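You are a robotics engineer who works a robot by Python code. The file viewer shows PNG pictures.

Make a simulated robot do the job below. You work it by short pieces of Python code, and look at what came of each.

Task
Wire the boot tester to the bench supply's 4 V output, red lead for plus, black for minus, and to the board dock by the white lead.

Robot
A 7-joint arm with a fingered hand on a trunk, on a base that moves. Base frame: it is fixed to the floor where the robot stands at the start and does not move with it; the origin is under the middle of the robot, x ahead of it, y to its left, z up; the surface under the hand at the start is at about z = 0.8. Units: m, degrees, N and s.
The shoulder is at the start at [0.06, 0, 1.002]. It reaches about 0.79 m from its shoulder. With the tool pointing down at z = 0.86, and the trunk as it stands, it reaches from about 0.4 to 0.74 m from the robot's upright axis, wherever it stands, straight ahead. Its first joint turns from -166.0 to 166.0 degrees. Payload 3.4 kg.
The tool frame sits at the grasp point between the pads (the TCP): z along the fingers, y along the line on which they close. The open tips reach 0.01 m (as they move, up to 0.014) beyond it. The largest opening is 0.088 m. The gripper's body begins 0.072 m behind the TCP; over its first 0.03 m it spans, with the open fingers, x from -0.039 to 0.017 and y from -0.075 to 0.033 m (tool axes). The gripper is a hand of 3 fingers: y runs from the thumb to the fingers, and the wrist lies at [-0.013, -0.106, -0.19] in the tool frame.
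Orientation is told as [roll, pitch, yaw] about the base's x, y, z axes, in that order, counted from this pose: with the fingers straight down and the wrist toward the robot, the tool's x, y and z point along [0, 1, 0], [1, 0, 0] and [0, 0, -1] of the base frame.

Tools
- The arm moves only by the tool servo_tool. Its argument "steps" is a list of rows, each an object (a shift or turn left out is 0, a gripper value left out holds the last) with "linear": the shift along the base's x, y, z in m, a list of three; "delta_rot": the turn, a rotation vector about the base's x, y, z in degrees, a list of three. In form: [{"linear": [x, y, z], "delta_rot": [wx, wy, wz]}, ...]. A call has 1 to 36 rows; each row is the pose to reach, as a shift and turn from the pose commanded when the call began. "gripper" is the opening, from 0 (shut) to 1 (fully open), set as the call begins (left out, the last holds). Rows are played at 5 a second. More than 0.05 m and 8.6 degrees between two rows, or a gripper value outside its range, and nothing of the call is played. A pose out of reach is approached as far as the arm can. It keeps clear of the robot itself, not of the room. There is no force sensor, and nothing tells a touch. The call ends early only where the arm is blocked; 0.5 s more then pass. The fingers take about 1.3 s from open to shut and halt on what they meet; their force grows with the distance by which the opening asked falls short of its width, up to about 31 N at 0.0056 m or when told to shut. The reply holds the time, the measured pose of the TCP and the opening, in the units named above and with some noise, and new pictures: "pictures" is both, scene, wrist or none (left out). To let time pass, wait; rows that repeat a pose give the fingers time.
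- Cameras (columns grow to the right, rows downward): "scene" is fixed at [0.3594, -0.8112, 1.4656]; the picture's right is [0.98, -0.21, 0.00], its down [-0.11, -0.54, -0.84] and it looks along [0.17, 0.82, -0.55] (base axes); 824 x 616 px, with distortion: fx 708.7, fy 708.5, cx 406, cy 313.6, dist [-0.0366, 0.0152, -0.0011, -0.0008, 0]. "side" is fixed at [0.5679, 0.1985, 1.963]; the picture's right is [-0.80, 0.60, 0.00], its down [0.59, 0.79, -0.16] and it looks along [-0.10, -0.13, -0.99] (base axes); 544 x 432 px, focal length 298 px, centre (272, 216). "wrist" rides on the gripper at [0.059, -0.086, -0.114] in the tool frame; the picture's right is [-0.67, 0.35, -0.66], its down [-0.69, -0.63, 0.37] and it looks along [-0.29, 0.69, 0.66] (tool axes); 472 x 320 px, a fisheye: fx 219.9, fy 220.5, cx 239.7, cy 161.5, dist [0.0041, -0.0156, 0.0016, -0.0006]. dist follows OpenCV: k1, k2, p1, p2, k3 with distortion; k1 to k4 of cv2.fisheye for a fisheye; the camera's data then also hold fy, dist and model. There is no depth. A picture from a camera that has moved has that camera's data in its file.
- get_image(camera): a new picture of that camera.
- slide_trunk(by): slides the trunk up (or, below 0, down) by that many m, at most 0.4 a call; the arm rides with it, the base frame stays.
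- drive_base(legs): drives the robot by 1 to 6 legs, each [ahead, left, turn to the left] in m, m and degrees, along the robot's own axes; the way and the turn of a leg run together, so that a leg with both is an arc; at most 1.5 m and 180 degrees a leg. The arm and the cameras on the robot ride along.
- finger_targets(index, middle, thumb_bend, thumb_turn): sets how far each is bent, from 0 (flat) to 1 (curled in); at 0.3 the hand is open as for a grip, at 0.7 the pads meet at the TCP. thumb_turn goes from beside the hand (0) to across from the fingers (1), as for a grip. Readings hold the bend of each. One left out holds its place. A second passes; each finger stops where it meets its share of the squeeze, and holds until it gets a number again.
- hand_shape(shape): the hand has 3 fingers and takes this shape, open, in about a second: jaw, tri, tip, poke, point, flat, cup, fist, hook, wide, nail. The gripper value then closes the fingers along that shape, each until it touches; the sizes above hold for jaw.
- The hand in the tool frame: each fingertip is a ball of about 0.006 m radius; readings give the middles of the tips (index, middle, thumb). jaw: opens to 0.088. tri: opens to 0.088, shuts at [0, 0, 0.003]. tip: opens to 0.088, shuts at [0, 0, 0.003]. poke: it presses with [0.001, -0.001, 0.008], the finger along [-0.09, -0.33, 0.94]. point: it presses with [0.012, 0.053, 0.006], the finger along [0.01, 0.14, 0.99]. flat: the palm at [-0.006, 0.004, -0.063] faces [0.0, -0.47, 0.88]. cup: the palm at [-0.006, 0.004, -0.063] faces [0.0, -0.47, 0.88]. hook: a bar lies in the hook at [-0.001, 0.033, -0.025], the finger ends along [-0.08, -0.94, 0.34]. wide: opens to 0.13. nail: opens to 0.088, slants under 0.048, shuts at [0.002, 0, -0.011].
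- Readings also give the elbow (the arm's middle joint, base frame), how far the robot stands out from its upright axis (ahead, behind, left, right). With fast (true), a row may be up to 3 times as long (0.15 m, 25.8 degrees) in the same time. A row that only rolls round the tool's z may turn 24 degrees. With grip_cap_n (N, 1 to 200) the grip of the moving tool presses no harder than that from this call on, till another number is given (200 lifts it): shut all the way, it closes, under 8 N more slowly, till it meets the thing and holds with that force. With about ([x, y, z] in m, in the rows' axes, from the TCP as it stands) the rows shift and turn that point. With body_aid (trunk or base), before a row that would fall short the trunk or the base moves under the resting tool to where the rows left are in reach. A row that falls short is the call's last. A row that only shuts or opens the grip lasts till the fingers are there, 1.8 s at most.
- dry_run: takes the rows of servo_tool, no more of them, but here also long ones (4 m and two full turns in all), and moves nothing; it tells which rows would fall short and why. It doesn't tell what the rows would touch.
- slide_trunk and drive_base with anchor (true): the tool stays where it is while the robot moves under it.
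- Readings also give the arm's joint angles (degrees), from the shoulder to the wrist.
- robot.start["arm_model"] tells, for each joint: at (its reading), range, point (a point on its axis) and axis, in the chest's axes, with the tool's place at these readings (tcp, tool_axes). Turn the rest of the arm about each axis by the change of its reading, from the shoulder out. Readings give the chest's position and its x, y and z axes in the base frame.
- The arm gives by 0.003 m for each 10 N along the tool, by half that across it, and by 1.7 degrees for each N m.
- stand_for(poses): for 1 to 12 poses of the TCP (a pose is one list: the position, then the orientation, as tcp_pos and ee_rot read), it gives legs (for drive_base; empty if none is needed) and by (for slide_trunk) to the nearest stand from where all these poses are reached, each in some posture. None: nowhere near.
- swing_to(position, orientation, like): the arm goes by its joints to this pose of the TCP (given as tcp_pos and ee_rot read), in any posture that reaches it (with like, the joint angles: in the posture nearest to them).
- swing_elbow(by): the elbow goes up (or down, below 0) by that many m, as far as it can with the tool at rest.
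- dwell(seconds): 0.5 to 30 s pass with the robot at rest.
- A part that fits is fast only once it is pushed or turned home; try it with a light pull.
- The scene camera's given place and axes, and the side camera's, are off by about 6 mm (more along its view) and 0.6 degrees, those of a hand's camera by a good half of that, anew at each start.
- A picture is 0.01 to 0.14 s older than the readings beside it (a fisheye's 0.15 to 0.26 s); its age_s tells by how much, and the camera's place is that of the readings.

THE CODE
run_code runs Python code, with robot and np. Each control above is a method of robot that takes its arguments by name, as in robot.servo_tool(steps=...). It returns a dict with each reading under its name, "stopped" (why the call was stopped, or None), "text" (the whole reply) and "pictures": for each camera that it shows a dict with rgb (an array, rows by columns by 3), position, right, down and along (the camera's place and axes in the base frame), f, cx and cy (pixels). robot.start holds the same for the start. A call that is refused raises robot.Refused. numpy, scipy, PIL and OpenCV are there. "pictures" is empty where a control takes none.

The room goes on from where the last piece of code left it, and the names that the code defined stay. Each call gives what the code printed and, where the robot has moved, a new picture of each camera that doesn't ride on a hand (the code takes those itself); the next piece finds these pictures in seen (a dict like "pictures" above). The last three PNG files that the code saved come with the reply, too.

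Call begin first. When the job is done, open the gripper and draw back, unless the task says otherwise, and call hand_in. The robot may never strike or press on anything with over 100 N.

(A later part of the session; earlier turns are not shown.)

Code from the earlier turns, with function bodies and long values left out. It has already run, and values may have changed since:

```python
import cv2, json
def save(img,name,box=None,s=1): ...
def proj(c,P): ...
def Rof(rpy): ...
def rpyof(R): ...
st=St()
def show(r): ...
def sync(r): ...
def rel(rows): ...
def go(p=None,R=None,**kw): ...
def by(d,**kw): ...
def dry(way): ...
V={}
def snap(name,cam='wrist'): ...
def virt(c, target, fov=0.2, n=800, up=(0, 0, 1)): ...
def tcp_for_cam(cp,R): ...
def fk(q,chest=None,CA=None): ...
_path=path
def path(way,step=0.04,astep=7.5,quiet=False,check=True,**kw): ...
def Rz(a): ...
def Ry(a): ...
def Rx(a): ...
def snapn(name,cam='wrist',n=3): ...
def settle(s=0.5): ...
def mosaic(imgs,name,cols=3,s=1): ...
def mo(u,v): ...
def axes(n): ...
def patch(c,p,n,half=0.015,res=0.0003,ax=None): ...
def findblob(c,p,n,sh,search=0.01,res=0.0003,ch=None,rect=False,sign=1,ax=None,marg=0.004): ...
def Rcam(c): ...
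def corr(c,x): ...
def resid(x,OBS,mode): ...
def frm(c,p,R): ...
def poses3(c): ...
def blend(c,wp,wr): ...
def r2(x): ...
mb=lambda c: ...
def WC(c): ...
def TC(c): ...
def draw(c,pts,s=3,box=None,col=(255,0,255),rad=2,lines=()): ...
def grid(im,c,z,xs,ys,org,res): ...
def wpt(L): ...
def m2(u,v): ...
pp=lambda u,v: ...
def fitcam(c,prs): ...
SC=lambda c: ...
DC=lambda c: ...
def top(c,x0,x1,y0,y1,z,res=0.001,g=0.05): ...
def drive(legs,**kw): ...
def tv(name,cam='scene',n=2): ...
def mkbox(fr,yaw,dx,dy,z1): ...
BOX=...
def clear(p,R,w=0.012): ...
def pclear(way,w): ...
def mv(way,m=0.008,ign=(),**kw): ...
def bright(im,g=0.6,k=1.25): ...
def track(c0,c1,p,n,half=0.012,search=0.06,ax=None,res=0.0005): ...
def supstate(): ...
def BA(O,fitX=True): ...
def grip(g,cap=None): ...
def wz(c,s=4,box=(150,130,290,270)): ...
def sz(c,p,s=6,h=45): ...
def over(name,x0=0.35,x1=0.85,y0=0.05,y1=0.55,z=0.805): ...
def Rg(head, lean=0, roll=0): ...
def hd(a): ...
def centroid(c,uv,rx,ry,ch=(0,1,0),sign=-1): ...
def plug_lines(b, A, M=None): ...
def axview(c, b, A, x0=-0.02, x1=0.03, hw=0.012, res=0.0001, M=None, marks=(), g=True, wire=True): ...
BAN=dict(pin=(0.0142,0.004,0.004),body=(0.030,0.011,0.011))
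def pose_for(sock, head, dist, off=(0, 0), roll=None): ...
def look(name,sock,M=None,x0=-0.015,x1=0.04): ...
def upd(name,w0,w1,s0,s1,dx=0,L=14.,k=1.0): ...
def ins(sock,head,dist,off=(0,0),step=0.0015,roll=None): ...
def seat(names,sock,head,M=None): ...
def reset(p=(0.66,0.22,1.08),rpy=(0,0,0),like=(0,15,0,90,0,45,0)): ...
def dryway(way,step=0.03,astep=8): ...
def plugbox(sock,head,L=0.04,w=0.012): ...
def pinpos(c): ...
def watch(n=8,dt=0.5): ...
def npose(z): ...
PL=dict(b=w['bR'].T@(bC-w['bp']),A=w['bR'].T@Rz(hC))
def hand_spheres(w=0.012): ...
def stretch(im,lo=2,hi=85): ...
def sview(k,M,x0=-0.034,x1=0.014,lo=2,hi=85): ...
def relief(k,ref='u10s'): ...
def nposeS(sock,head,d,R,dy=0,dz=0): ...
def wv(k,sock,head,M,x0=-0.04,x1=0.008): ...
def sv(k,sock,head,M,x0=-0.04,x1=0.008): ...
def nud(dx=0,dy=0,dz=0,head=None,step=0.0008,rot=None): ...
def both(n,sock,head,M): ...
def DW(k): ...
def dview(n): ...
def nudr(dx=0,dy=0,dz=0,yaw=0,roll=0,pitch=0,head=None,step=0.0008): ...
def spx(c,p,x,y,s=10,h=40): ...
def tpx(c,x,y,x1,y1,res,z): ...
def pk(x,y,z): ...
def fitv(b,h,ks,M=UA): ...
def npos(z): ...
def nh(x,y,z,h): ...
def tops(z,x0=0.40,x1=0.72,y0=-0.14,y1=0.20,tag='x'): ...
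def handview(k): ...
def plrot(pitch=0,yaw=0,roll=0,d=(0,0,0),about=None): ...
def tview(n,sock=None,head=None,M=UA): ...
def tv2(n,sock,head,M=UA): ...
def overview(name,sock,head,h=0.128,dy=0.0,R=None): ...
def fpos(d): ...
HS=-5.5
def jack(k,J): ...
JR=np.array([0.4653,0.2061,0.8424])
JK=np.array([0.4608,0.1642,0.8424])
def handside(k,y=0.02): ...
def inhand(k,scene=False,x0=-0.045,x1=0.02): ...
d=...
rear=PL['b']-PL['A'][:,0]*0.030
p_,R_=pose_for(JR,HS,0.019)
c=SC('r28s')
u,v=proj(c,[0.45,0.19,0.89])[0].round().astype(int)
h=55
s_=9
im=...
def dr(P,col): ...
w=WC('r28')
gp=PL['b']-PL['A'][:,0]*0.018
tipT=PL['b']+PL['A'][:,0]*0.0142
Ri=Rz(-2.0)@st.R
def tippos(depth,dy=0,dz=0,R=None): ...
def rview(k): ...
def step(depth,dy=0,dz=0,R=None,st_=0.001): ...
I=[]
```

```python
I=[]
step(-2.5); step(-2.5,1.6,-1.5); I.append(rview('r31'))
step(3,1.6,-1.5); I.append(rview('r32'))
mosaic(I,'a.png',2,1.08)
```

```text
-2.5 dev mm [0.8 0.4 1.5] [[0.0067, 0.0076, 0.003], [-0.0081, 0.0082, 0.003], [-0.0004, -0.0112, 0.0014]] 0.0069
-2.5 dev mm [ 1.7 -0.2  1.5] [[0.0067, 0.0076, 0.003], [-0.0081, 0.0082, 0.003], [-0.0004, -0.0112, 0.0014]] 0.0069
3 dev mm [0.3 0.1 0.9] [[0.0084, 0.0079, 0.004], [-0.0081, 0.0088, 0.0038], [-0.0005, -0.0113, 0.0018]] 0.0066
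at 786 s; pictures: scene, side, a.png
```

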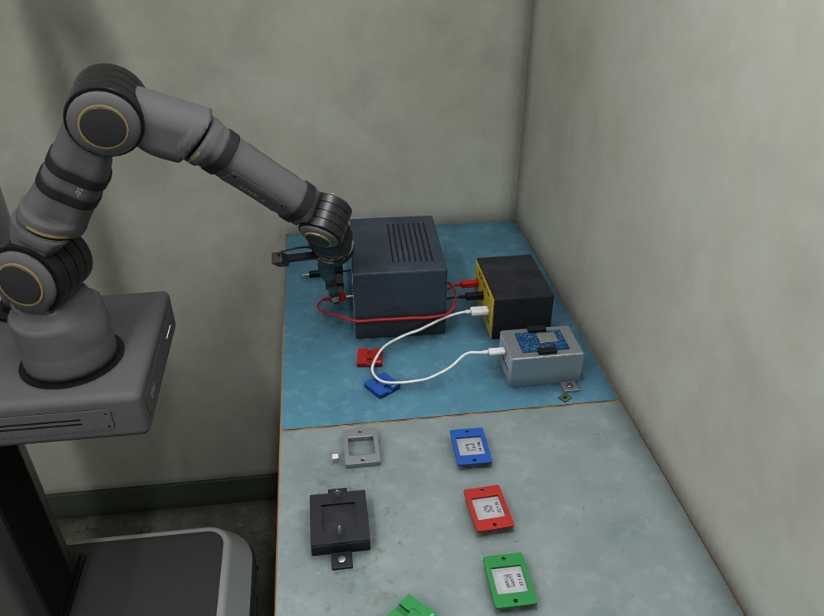

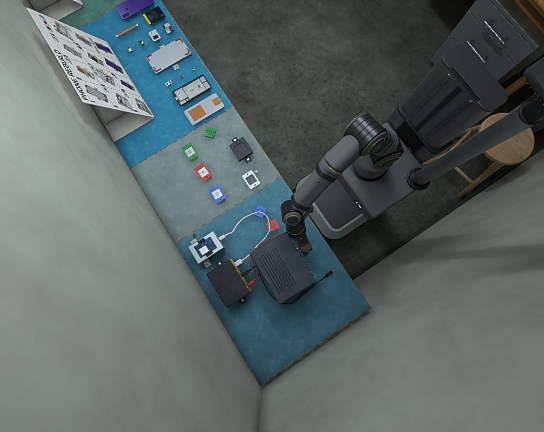

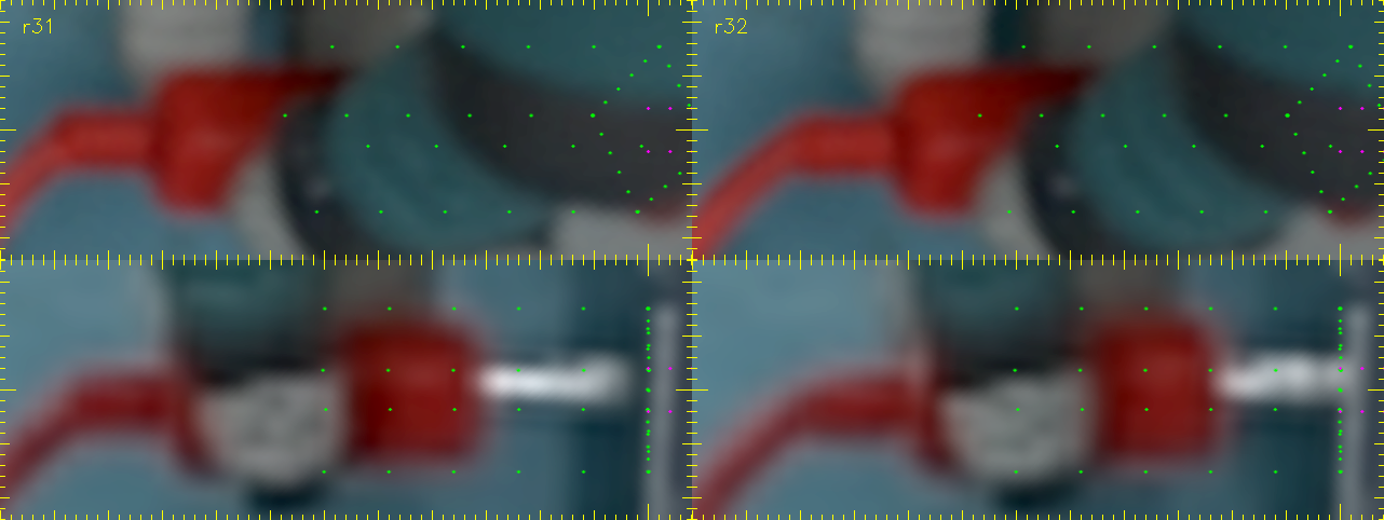

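```python
I=[]
step(5.5,1.3,-0.8); I.append(rview('r33'))
step(8.5,1.0,0.2); I.append(rview('r34'))
mosaic(I,'a.png',2,1.08)
```

```text
5.5 dev mm [-1.1  1.6 -0.9] [[0.0071, 0.0076, 0.004], [-0.0076, 0.0088, 0.0029], [-0.0002, -0.0114, 0.0018]] 0.006
8.5 dev mm [ 0.4  1.9 -0.1] [[0.0071, 0.0076, 0.004], [-0.0106, 0.0098, 0.0041], [-0.0012, -0.0109, 0.0019]] 0.0061
at 789 s; pictures: scene, side, a.png
```

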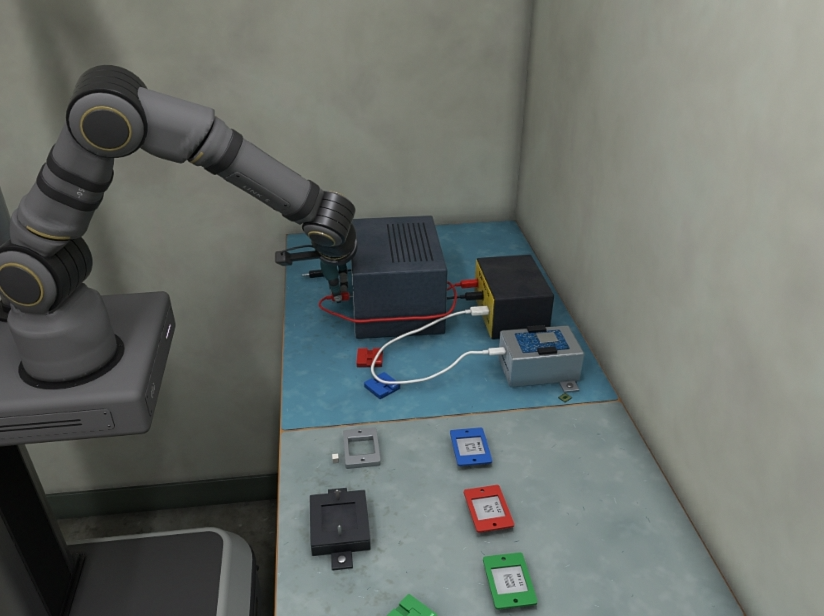

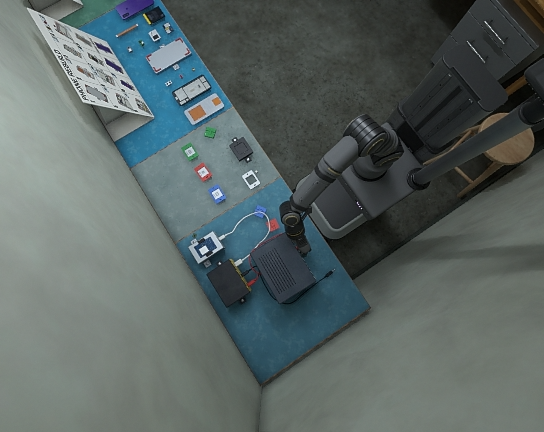

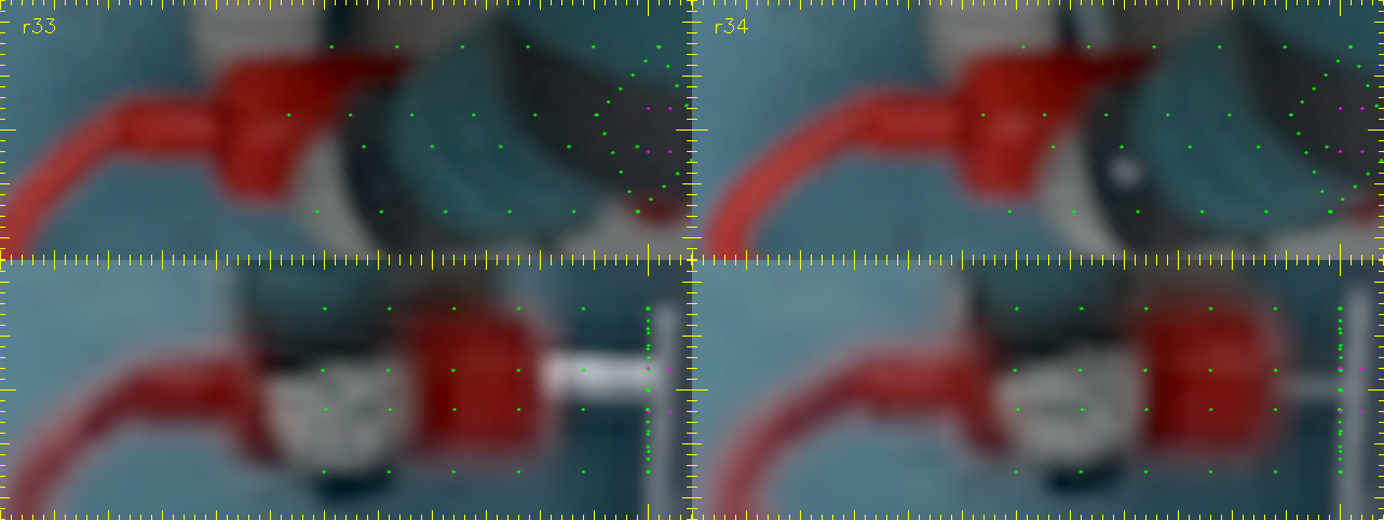

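```python
gt=np.array([0,-0.0012,0.0032]); Rh=Rg(HS+180,-11)
def gpos(d,dy=0,dz=0,R=None):
    R=Rh if R is None else R
    return JR+Rz(HS)@np.array([-d,dy,dz])/1000-R@gt
print('grip point now',(Rz(HS).T@(np.array(st.r['tcp_pos'])+Rof(st.r['ee_rot'])@gt-JR)*1000).round(1), {k:round(float(v),4) for k,v in clear(gpos(15),Rh,0.006).items() if v<0.03})
grip(0,3); grip(0.14)
_path([(gpos(24.5,-0.3,0.3),Rh)],step=0.001,astep=1.5,quiet=True); settle()
I=[rview('r35')]
grip(0,8); grip(0,22); I.append(rview('r36'))
mosaic(I,'a.png',2,1.08)
```

```text
grip point now [-23.8   1.8   0.8] {'supply': -0.0008}
w 0.0052 [[0.0079, 0.0083, 0.0039], [-0.0072, 0.0086, 0.0037], [0.0006, -0.0118, 0.0028]] [0.66, 0.67, 0.66, 1.0] dp [-0.1  1.3  0.3]
w 0.0144 [[0.0087, 0.0128, 0.003], [-0.0066, 0.0128, 0.004], [0.0005, -0.0126, 0.0021]] [0.64, 0.63, 0.63, 1.0] dp [-0.2  0.3 -0. ]
w 0.0089 [[0.0073, 0.0085, 0.0033], [-0.0071, 0.0099, 0.0035], [-0.0007, -0.0121, 0.0017]] [0.68, 0.66, 0.65, 1.0] dp [-0.7  0.8  0.9]
w 0.0057 [[0.0087, 0.0067, 0.0034], [-0.0039, 0.0079, 0.0031], [-0.0005, -0.0109, 0.002]] [0.7, 0.68, 0.65, 1.0] dp [-0.1  0.7  0.8]
at 798 s; pictures: scene, side, a.png
```

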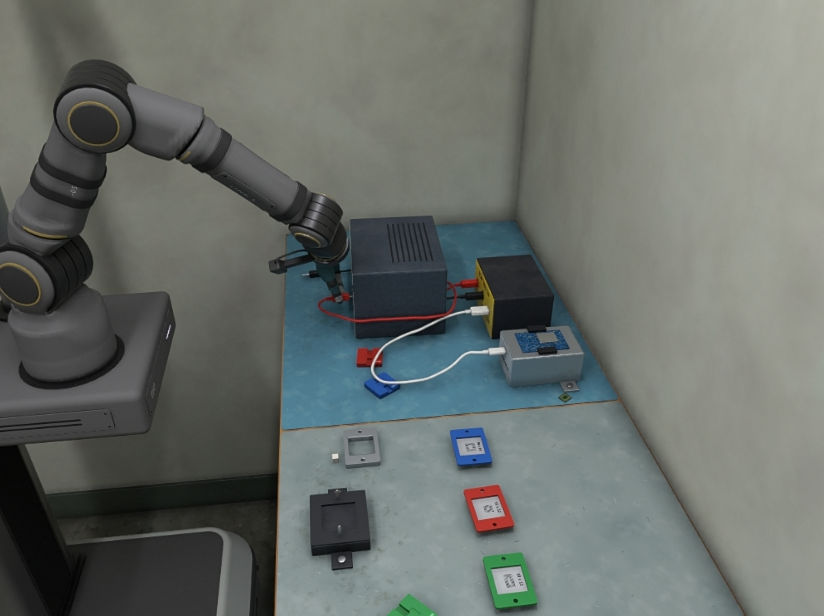

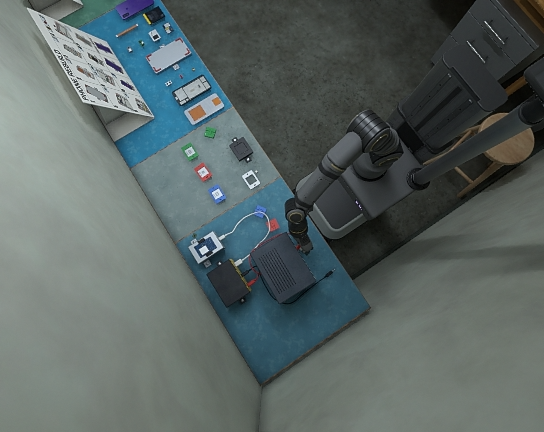

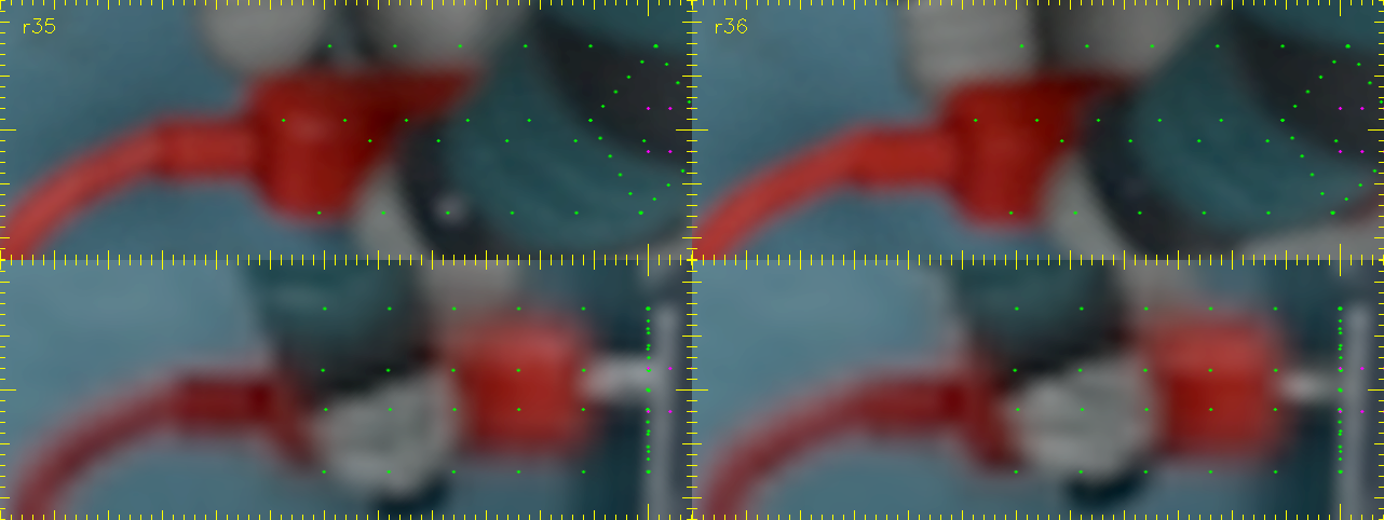

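```python
def gstep(d,dy=0,dz=0,R=None):
    R=Rh if R is None else R
    _path([(gpos(d,dy,dz,R),R)],step=0.0009,astep=1,quiet=True); settle(); r=st.r
    print(d,'dev mm',(Rz(HS).T@(np.array(r['tcp_pos'])-st.p)*1000).round(1),r['fingertips'],r['gripper_width'])
I=[]
gstep(22.5,1.0,0.3); I.append(rview('r37'))
gstep(19.5,1.0,0.3); I.append(rview('r38'))
gstep(17,1.0,0.3); I.append(rview('r39'))
gstep(14.5,1.0,0.3); I.append(rview('r40'))
mosaic(I,'a.png',2,1.08)
```

```text
22.5 dev mm [-0.6  1.3  0.1] [[0.0066, 0.0075, 0.0021], [-0.0048, 0.0077, 0.0024], [0.0013, -0.011, 0.001]] 0.0068
19.5 dev mm [-2.2  0.3  1.5] [[0.0081, 0.0082, 0.0031], [-0.0048, 0.0077, 0.0024], [0.0017, -0.0113, 0.0018]] 0.0065
17 dev mm [-2.7  0.4  1.3] [[0.0077, 0.0087, 0.0026], [-0.0065, 0.0076, 0.0033], [0.0024, -0.0091, 0.0018]] 0.0064
14.5 dev mm [-1.7  0.7  1.2] [[0.0077, 0.0087, 0.0026], [-0.0065, 0.0076, 0.0033], [0.0013, -0.0098, 0.002]] 0.0063
at 804 s; pictures: scene, side, a.png
```

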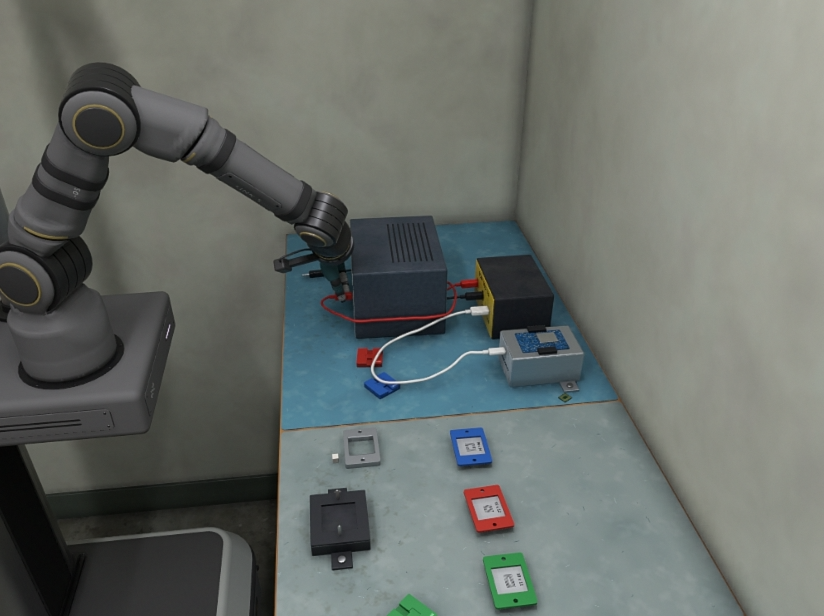

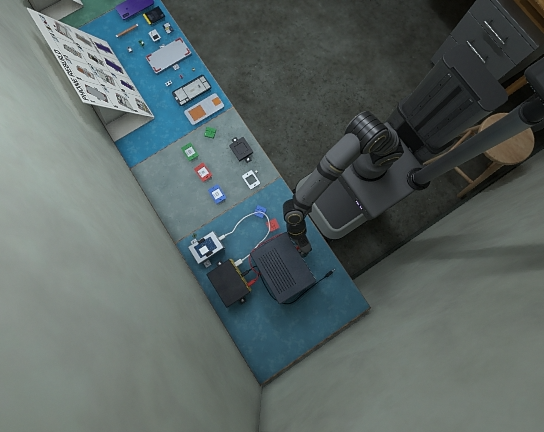

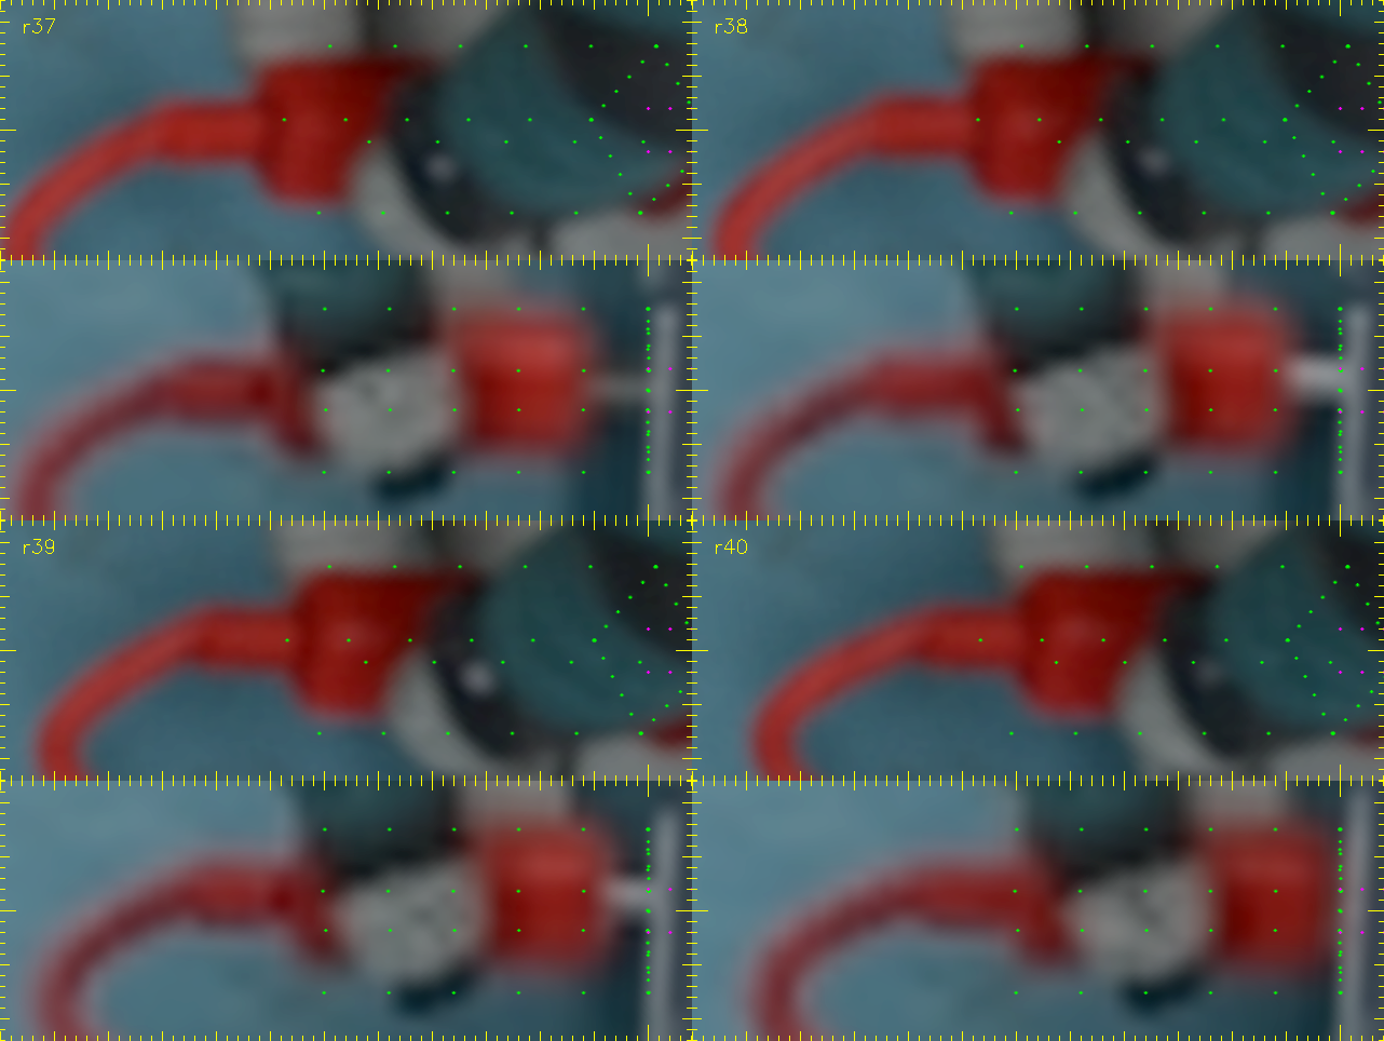

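```python
I=[]
gstep(12.0,0.6,-0.2); I.append(rview('r41'))
gstep(10.5,0.6,-0.2); I.append(rview('r42'))
gstep(15.5,0.5,-0.2); I.append(rview('r43'))
gstep(17.5,0.5,-0.2); I.append(rview('r44'))
mosaic(I,'a.png',2,1.08); supstate()
```

```text
12.0 dev mm [-4.8  0.4  1.2] [[0.0077, 0.0087, 0.0026], [-0.0065, 0.0076, 0.0033], [0.0013, -0.0098, 0.002]] 0.0061
10.5 dev mm [-5.9  0.5  1.7] [[0.0077, 0.0087, 0.0026], [-0.0065, 0.0076, 0.0033], [0.0013, -0.0098, 0.002]] 0.0065
15.5 dev mm [-0.9 -0.2  0.7] [[0.0086, 0.0079, 0.0031], [-0.0065, 0.0076, 0.0033], [-0.0013, -0.0107, 0.0019]] 0.0061
17.5 dev mm [ 0.5 -0.2  0.6] [[0.0086, 0.0079, 0.0031], [-0.0065, 0.0076, 0.0033], [-0.0013, -0.0107, 0.0019]] 0.0055
FR (array([-0.0396,  0.0001, -0.    ]), 0.9932844042778015) FL (array([-0.0643,  0.1035,  0.    ]), 0.8123216032981873) BR (array([-0.0396, -0.0009, -0.    ]), 0.9918380975723267)
at 810 s; pictures: scene, side, a.png
```

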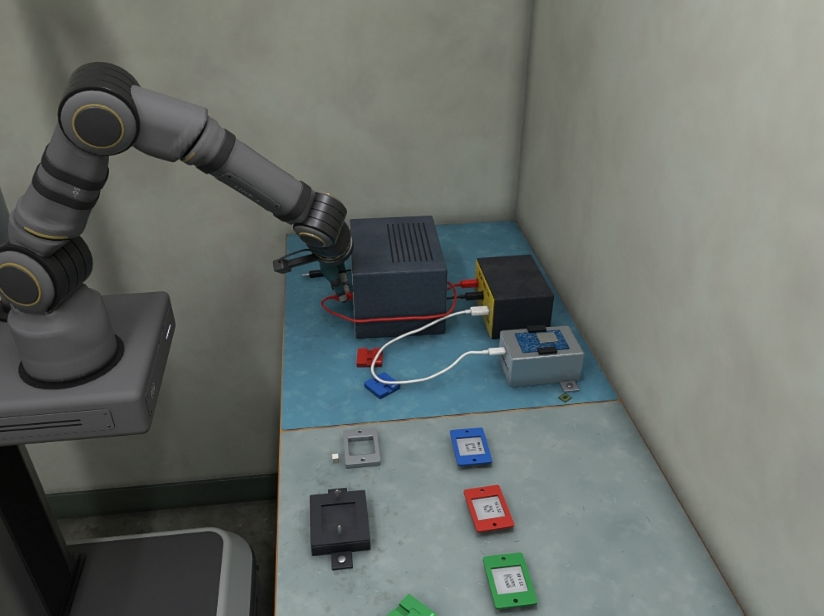

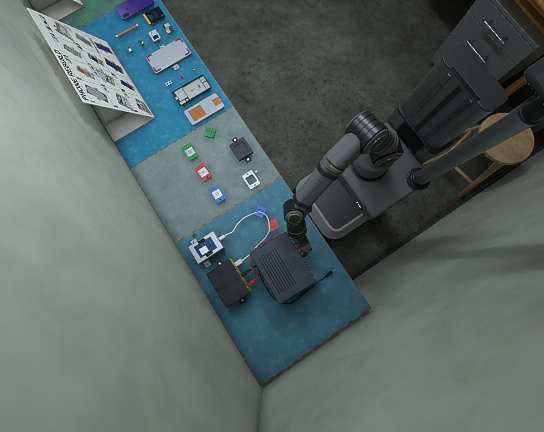

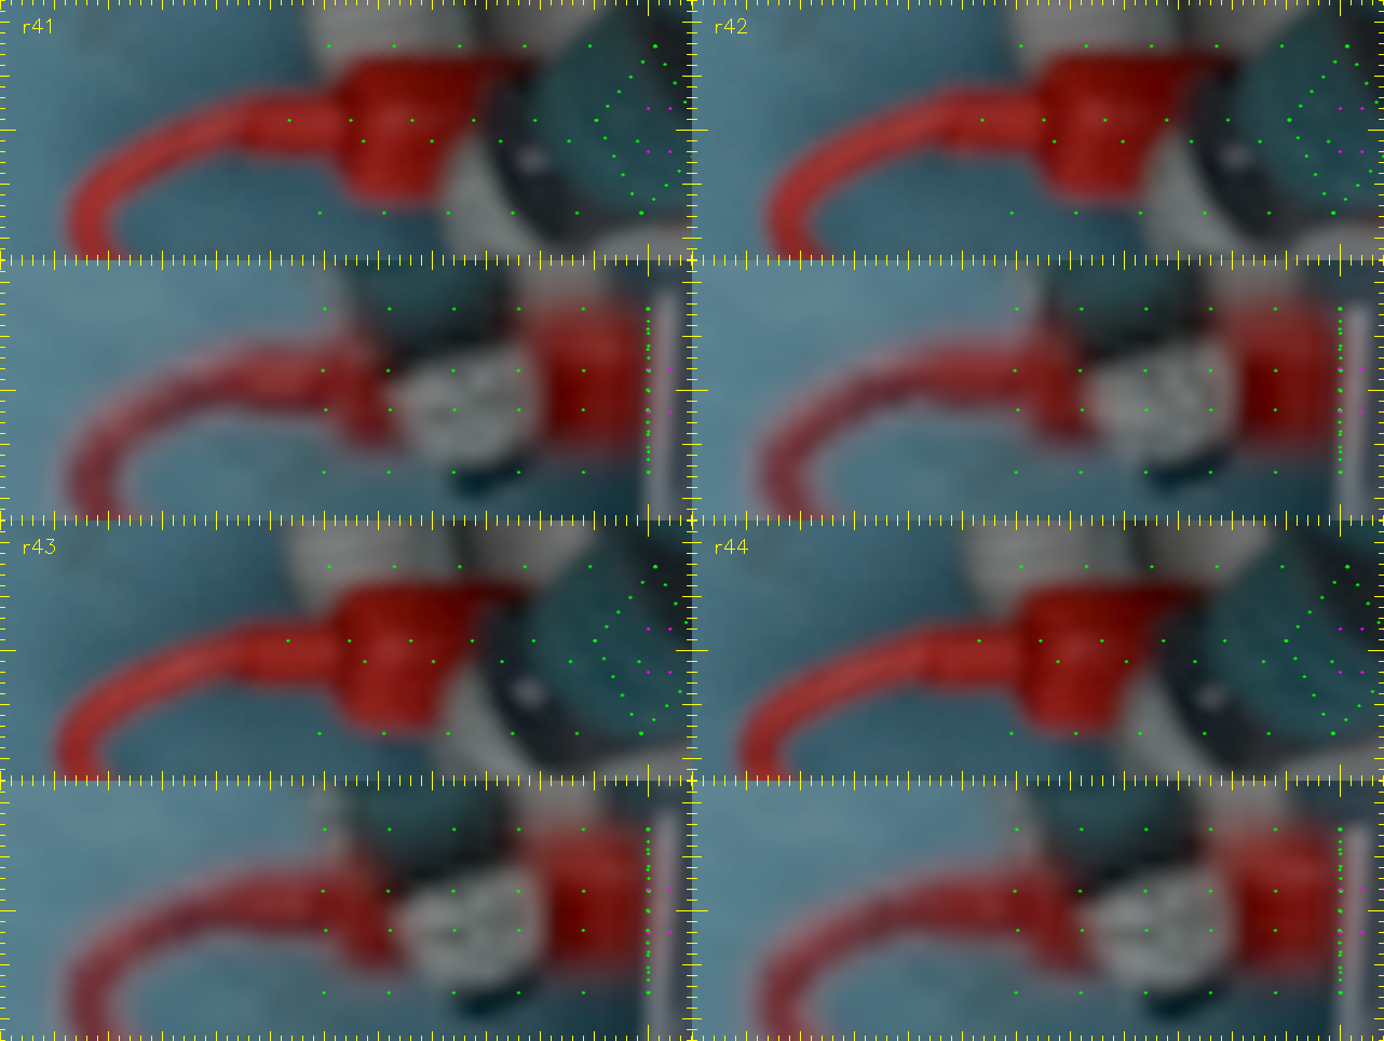

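```python
gstep(16.5,0.5,0); grip(0,6); grip(0.24)
go(st.p+Rz(HS)@np.array([-0.004,0,0.02]),step=0.004,quiet=True); go(st.p+Rz(HS)@np.array([-0.02,0,0.04]),step=0.008); settle()
BOX['redS']=dict(o=JR+Rz(HS)@np.array([-0.040,-0.006,-0.006]),R=Rz(HS),s=np.array([0.040,0.012,0.012]))
snapn('r45','wrist',4); snapn('r45s','scene',6)
save(bright(V['r45']['rgb']),'a.png',None,2)
save(bright(sz(SC('r45s'),[0.46,0.17,0.84],8,55)),'b.png')
```

```text
16.5 dev mm [-0.2 -0.3  0.3] [[0.0086, 0.0079, 0.0031], [-0.0065, 0.0076, 0.0033], [-0.0013, -0.0107, 0.0019]] 0.0059
w 0.0092 [[0.0074, 0.0093, 0.003], [-0.0069, 0.0087, 0.0032], [-0.0014, -0.0122, 0.002]] [0.68, 0.68, 0.65, 1.0] dp [-1.1  0.5  1.9]
w 0.0204 [[0.0074, 0.0164, 0.0027], [-0.0066, 0.0161, 0.0029], [-0.0002, -0.0168, 0.0027]] [0.61, 0.6, 0.61, 1.0] dp [ 0.9  0.1 -0.8]
t 817.7 p [0.4256, 0.2126, 0.9061] rot [-11.0, 0.0, 84.4] w 0.0204 q [20.3, 13.8, 25.0, 113.0, 41.9, 48.7, -115.2] stop None
at 818 s; pictures: scene, side, a.png, b.png
```

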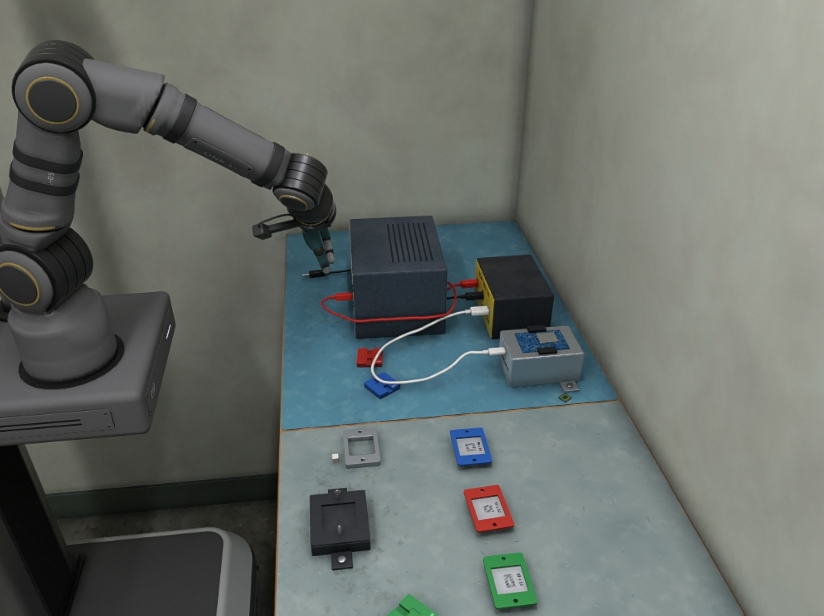

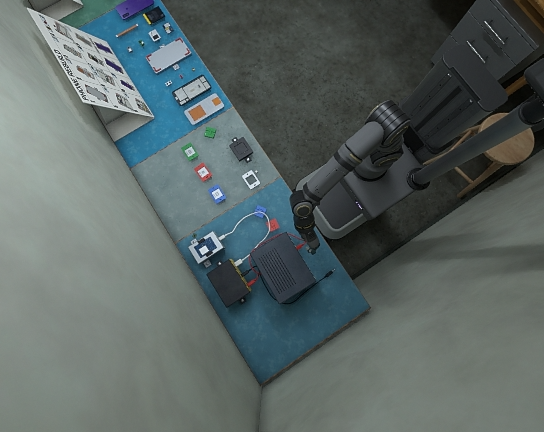

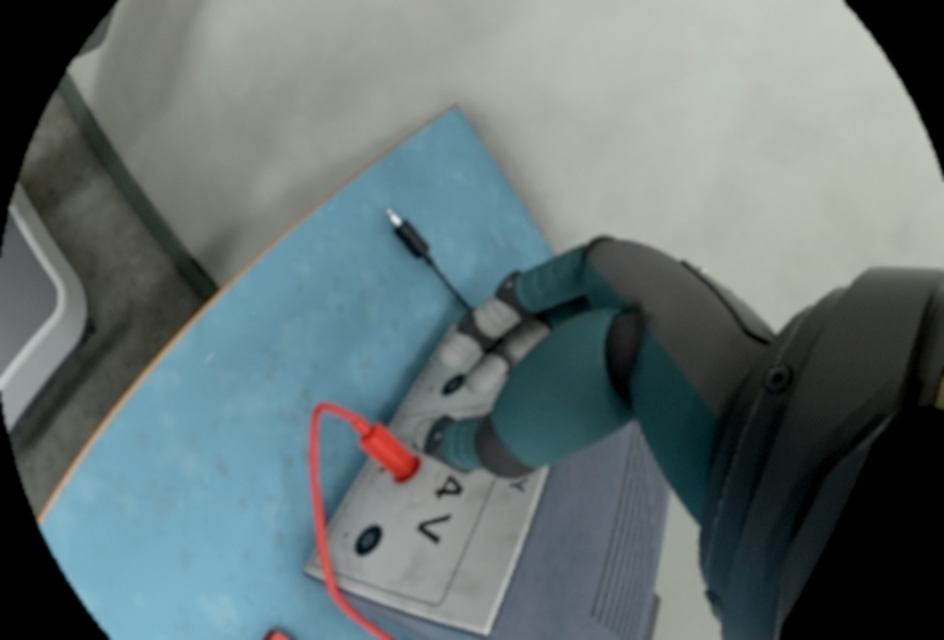

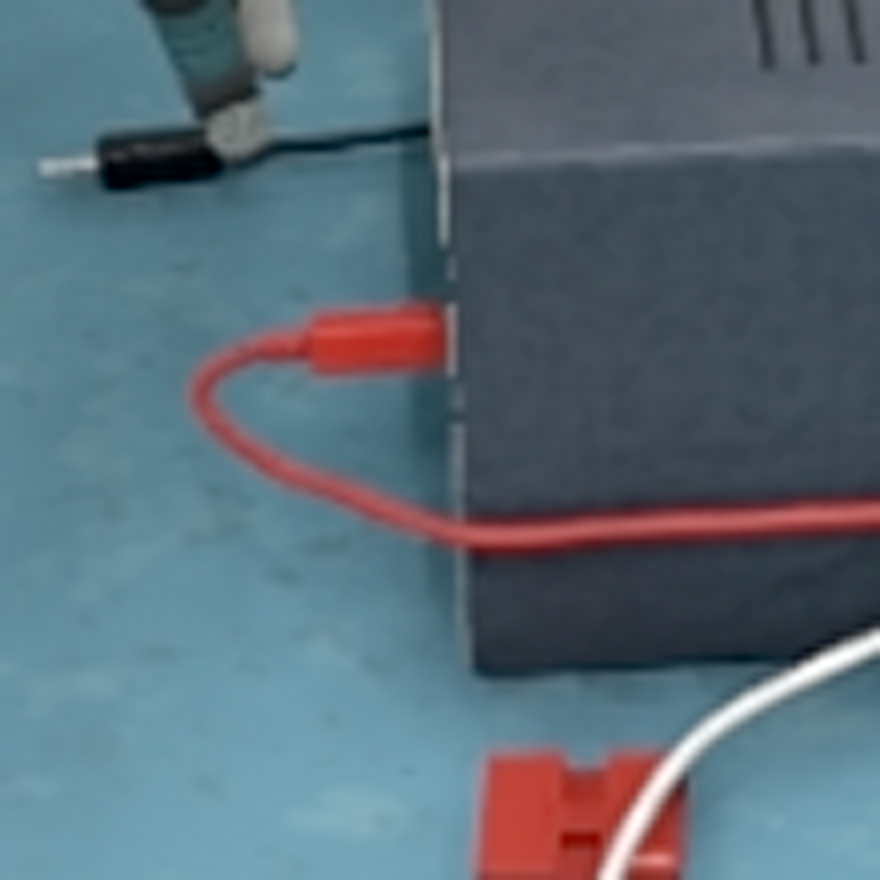

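```python
grip(0.35)
Rb=Rg(180,5)
mv([([0.41,0.26,0.92],Rg(178,-3)),([0.405,0.34,0.87],Rb)],step=0.015); settle(); print(st.r['elbow'])
snapn('b1','wrist',5); snapn('b1s','scene',6)
bB=np.array([0.400,0.357,0.8055]); hB=180.
def fitb(b,h,ks): return [axview(WC(k) if V[k]['rgb'].shape[1]==472 else SC(k),b,Rz(h),-0.042,0.018,0.014,M=BAN)[0] for k in ks]
mosaic(fitb(bB,hB,['r45','b1','r45s']),'a.png',2,1.15)
```

```text
w 0.029 [[0.0089, 0.0207, 0.0026], [-0.0072, 0.0209, 0.0033], [-0.0005, -0.0216, 0.0031]] [0.56, 0.56, 0.59, 1.0] dp [1.1 0.9 0.6]
t 822.3 p [0.4062, 0.341, 0.8702] rot [5.1, 0.1, 90.0] w 0.029 q [1.9, 30.7, 27.2, 98.1, 30.4, 50.8, -89.8] stop None
[0.191, 0.1152, 1.2095]
at 823 s; pictures: scene, side, a.png
```

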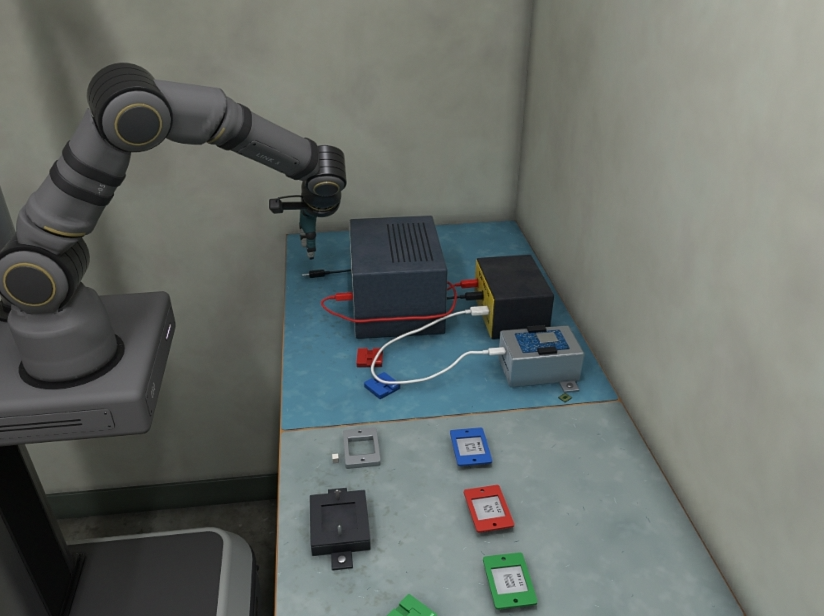

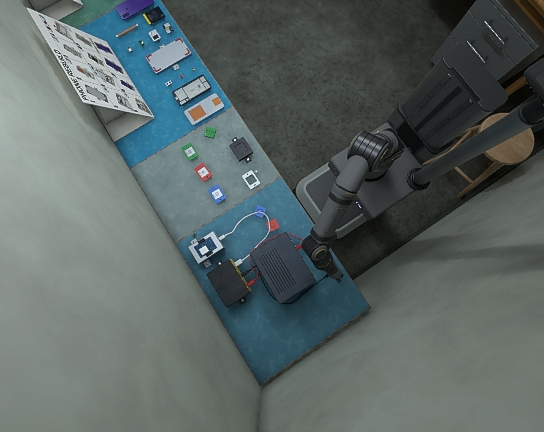

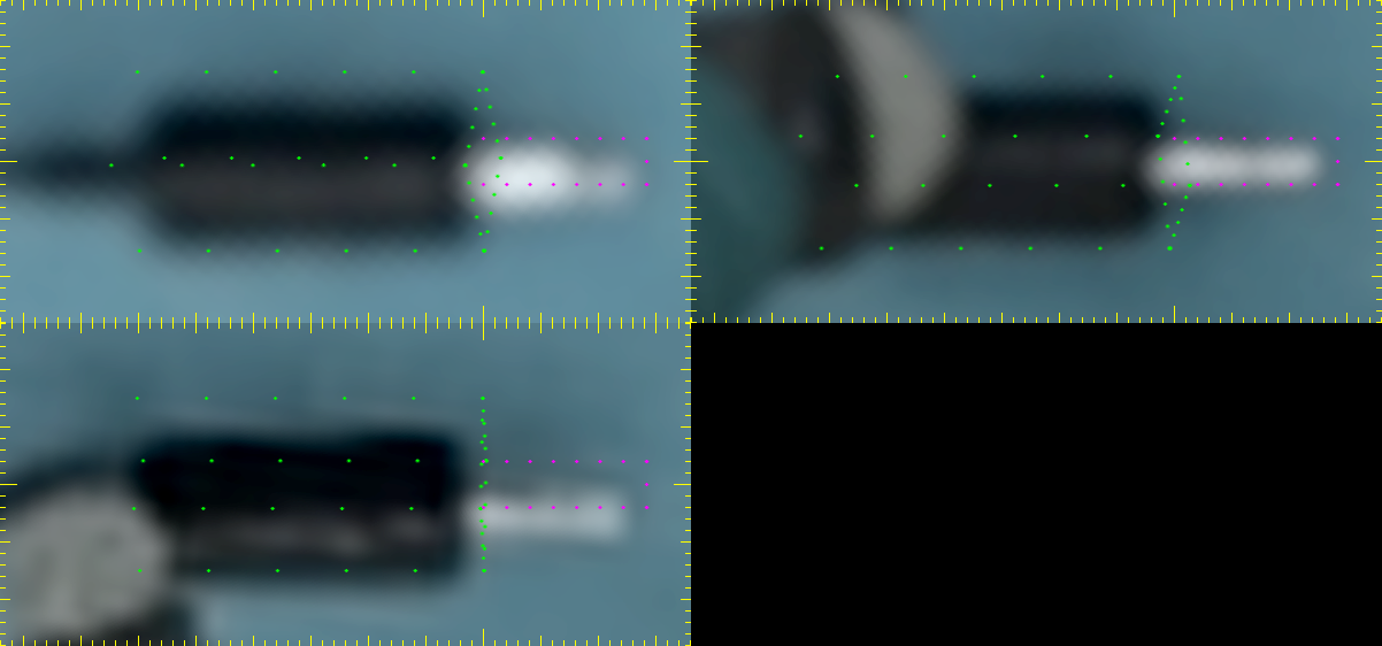

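```python
bB=np.array([0.4013,0.3573,0.8055]); pB=bB-hd(hB)*0.0185; pB[2]=0.8098
mv([(pB+[0,0,0.03],Rb),(pB,Rb)],step=0.005,m=0.006,ign=('table',)); settle(); print(np.array(st.r['tcp_pos'])-st.p)
grip(0,8); grip(0,16)
snapn('b2','wrist',4); w=WC('b2'); PL['b']=w['bR'].T@(bB-w['bp']); PL['A']=w['bR'].T@Rz(hB); print(PL)
go(pB+[-0.001,0,0.025],Rb,step=0.005); settle(); print(st.r['gripper_width'],st.r['fingertips'])
snapn('b3','wrist',4); snapn('b3s','scene',6)
mosaic([inhand('b2',0,-0.03,0.02),inhand('b3',0,-0.03,0.02),inhand('b3',1,-0.03,0.02)],'a.png',3,0.92)
```

```text
Traceback (most recent call last):
  File "code180", line 2, in <module>
    mv([(pB+[0,0,0.03],Rb),(pB,Rb)],step=0.005,m=0.006,ign=('table',)); settle(); print(np.array(st.r['tcp_pos'])-st.p)
    ~~^^^^^^^^^^^^^^^^^^^^^^^^^^^^^^^^^^^^^^^^^^^^^^^^^^^^^^^^^^^^^^^^
  File "code17", line 34, in mv
    if bad: raise RuntimeError('CLEAR '+str(bad))
            ^^^^^^^^^^^^^^^^^^^^^^^^^^^^^^^^^^^^^
RuntimeError: CLEAR {'supply': -0.0053}
at 823 s; pictures: none, as the robot has not moved
```

```python
for h in (172,168,165):
    for l in (4,6): print(h,l,{k:round(float(v),4) for k,v in clear(pB,Rg(h,l),0.03).items() if v<0.03})
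Rb=Rg(167,5); pB=bB-hd(hB)*0.0180; pB[2]=0.8098
mv([(st.p+[0,0.005,0],Rb),(pB+[0,0,0.03],Rb),(pB,Rb)],step=0.005,m=0.004,ign=('table',)); settle(); print(np.array(st.r['tcp_pos'])-st.p)
grip(0,8); grip(0,16)
snapn('b2','wrist',4); w=WC('b2'); bB2=np.r_[pB[:2],0.8055]+hd(167)*0.018; PL['b']=w['bR'].T@(bB2-w['bp']); PL['A']=w['bR'].T@Rz(167); print(PL)
go(pB+[-0.002,0,0.025],Rb,step=0.005); settle(); print(st.r['gripper_width'],st.r['fingertips'])
snapn('b3','wrist',4); snapn('b3s','scene',6)
mosaic([inhand('b2',0,-0.03,0.02),inhand('b3',0,-0.03,0.02),inhand('b3',1,-0.03,0.02)],'a.png',3,0.92)
```

```text
172 4 {'supply': 0.0036, 'table': -0.0003}
172 6 {'supply': -0.0005, 'table': -0.0006}
168 4 {'supply': 0.0072, 'table': -0.0003}
168 6 {'supply': 0.0031, 'table': -0.0006}
165 4 {'supply': 0.0099, 'table': -0.0003}
165 6 {'supply': 0.0059, 'table': -0.0006}
t 826.4 p [0.4202, 0.3588, 0.8113] rot [5.1, 0.0, 76.8] w 0.029 q [-0.5, 37.5, 26.6, 101.1, 34.2, 33.8, -85.7] stop None
[0.001  0.0016 0.0013]
w 0.0077 [[0.0066, 0.0117, 0.0034], [-0.0068, 0.0119, 0.0027], [0.0004, -0.0088, 0.0037]] [0.65, 0.64, 0.68, 1.0] dp [1.4 1.3 1.5]
w 0.0079 [[0.0066, 0.0117, 0.0034], [-0.0068, 0.0119, 0.0027], [-0.0002, -0.0069, 0.0016]] [0.66, 0.65, 0.68, 1.0] dp [1.2 0.6 0.7]
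{'b': array([ 0.0183, -0.0005,  0.0064]), 'A': array([[ 0.996 , -0.0009,  0.0895],
       [-0.0008, -1.    , -0.0011],
       [ 0.0895,  0.0011, -0.996 ]])}
t 831.9 p [0.4189, 0.3578, 0.8344] rot [5.2, 0.1, 76.9] w 0.0079 q [-0.5, 33.7, 26.5, 101.3, 33.7, 36.7, -83.1] stop None
0.0079 [[0.0066, 0.0117, 0.0034], [-0.0068, 0.0119, 0.0027], [-0.0002, -0.0069, 0.0016]]
at 832 s; pictures: scene, side, a.png
```

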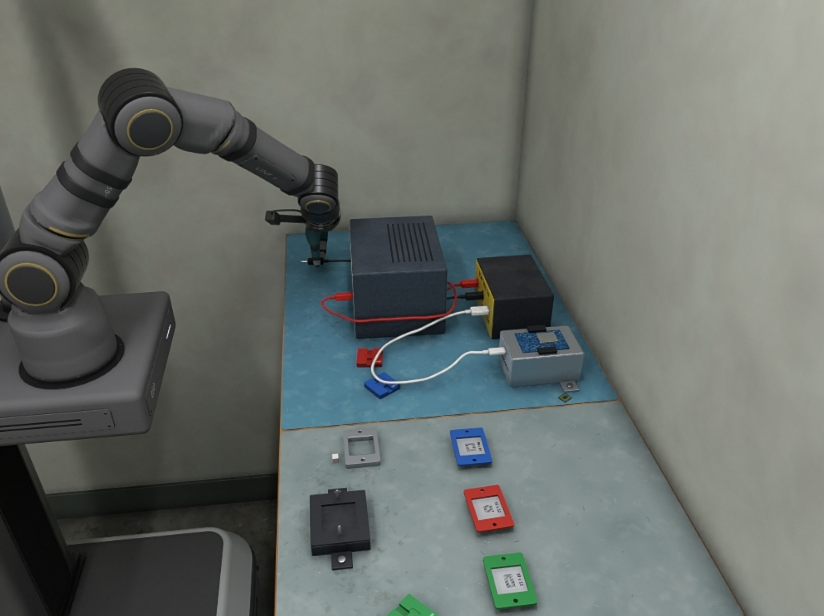

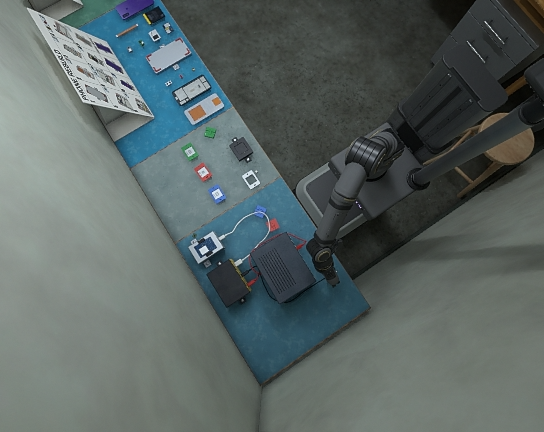

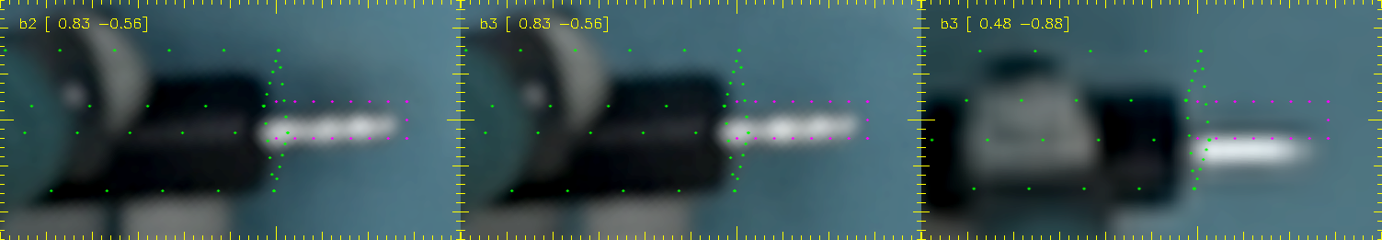

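```python
PL['b']=PL['b']+PL['A']@np.array([-0.001,-0.0016,0]); plrot(0,2.5,0,about=PL['b'])
mv([([0.425,0.36,0.89],Rg(170,5)),([0.46,0.36,0.97],Rg(176,5)),([0.52,0.32,1.05],Rg(180,5)),([0.54,0.22,1.11],Rg(180,5))],step=0.010,astep=4,m=0.004); settle(); print(st.r['gripper_width'],st.r['elbow'])
snapn('b4','wrist',4); snapn('b4s','scene',6)
save(bright(sz(SC('b4s'),[0.58,0.22,0.96],5,90)),'a.png')
d=tv('b4d','side',8); save(bright(top(d,0.40,0.76,0.0,0.42,0.86,res=0.0005,g=0.02)),'b.png')
```

```text
[0.0173 0.0011 0.0063] [ 0.995  -0.0444  0.0894]
Traceback (most recent call last):
  File "code182", line 2, in <module>
    mv([([0.425,0.36,0.89],Rg(170,5)),([0.46,0.36,0.97],Rg(176,5)),([0.52,0.32,1.05],Rg(180,5)),([0.54,0.22,1.11],Rg(180,5))],step=0.010,astep=4,m=0.004); settle(); print(st.r['gripper_width'],st.r['elbow'])
    ~~^^^^^^^^^^^^^^^^^^^^^^^^^^^^^^^^^^^^^^^^^^^^^^^^^^^^^^^^^^^^^^^^^^^^^^^^^^^^^^^^^^^^^^^^^^^^^^^^^^^^^^^^^^^^^^^^^^^^^^^^^^^^^^^^^^^^^^^^^^^^^^^^^^^
  File "code17", line 35, in mv
    return path(way,**kw)
  File "code5", line 26, in path
    raise RuntimeError('DRY: '+t)
RuntimeError: DRY: would fall short: row 25, 26, 27, 28, 29, 30, 31, 32, 33, 34, 35, 36 (row 25: the arm is stretched; short by 0.008 m and 0.0 degrees; the last pose is in reach with the trunk moved by 0.1 m; with body_aid the robot looks for a place from which the rows are in reach)
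fingertips at the last pose, as now bent (base frame): [[0.533, 0.232, 1.108], [0.547, 0.233, 1.107], [0.541, 0.213, 1.109]]
at 832 s; pictures: scene, side
```

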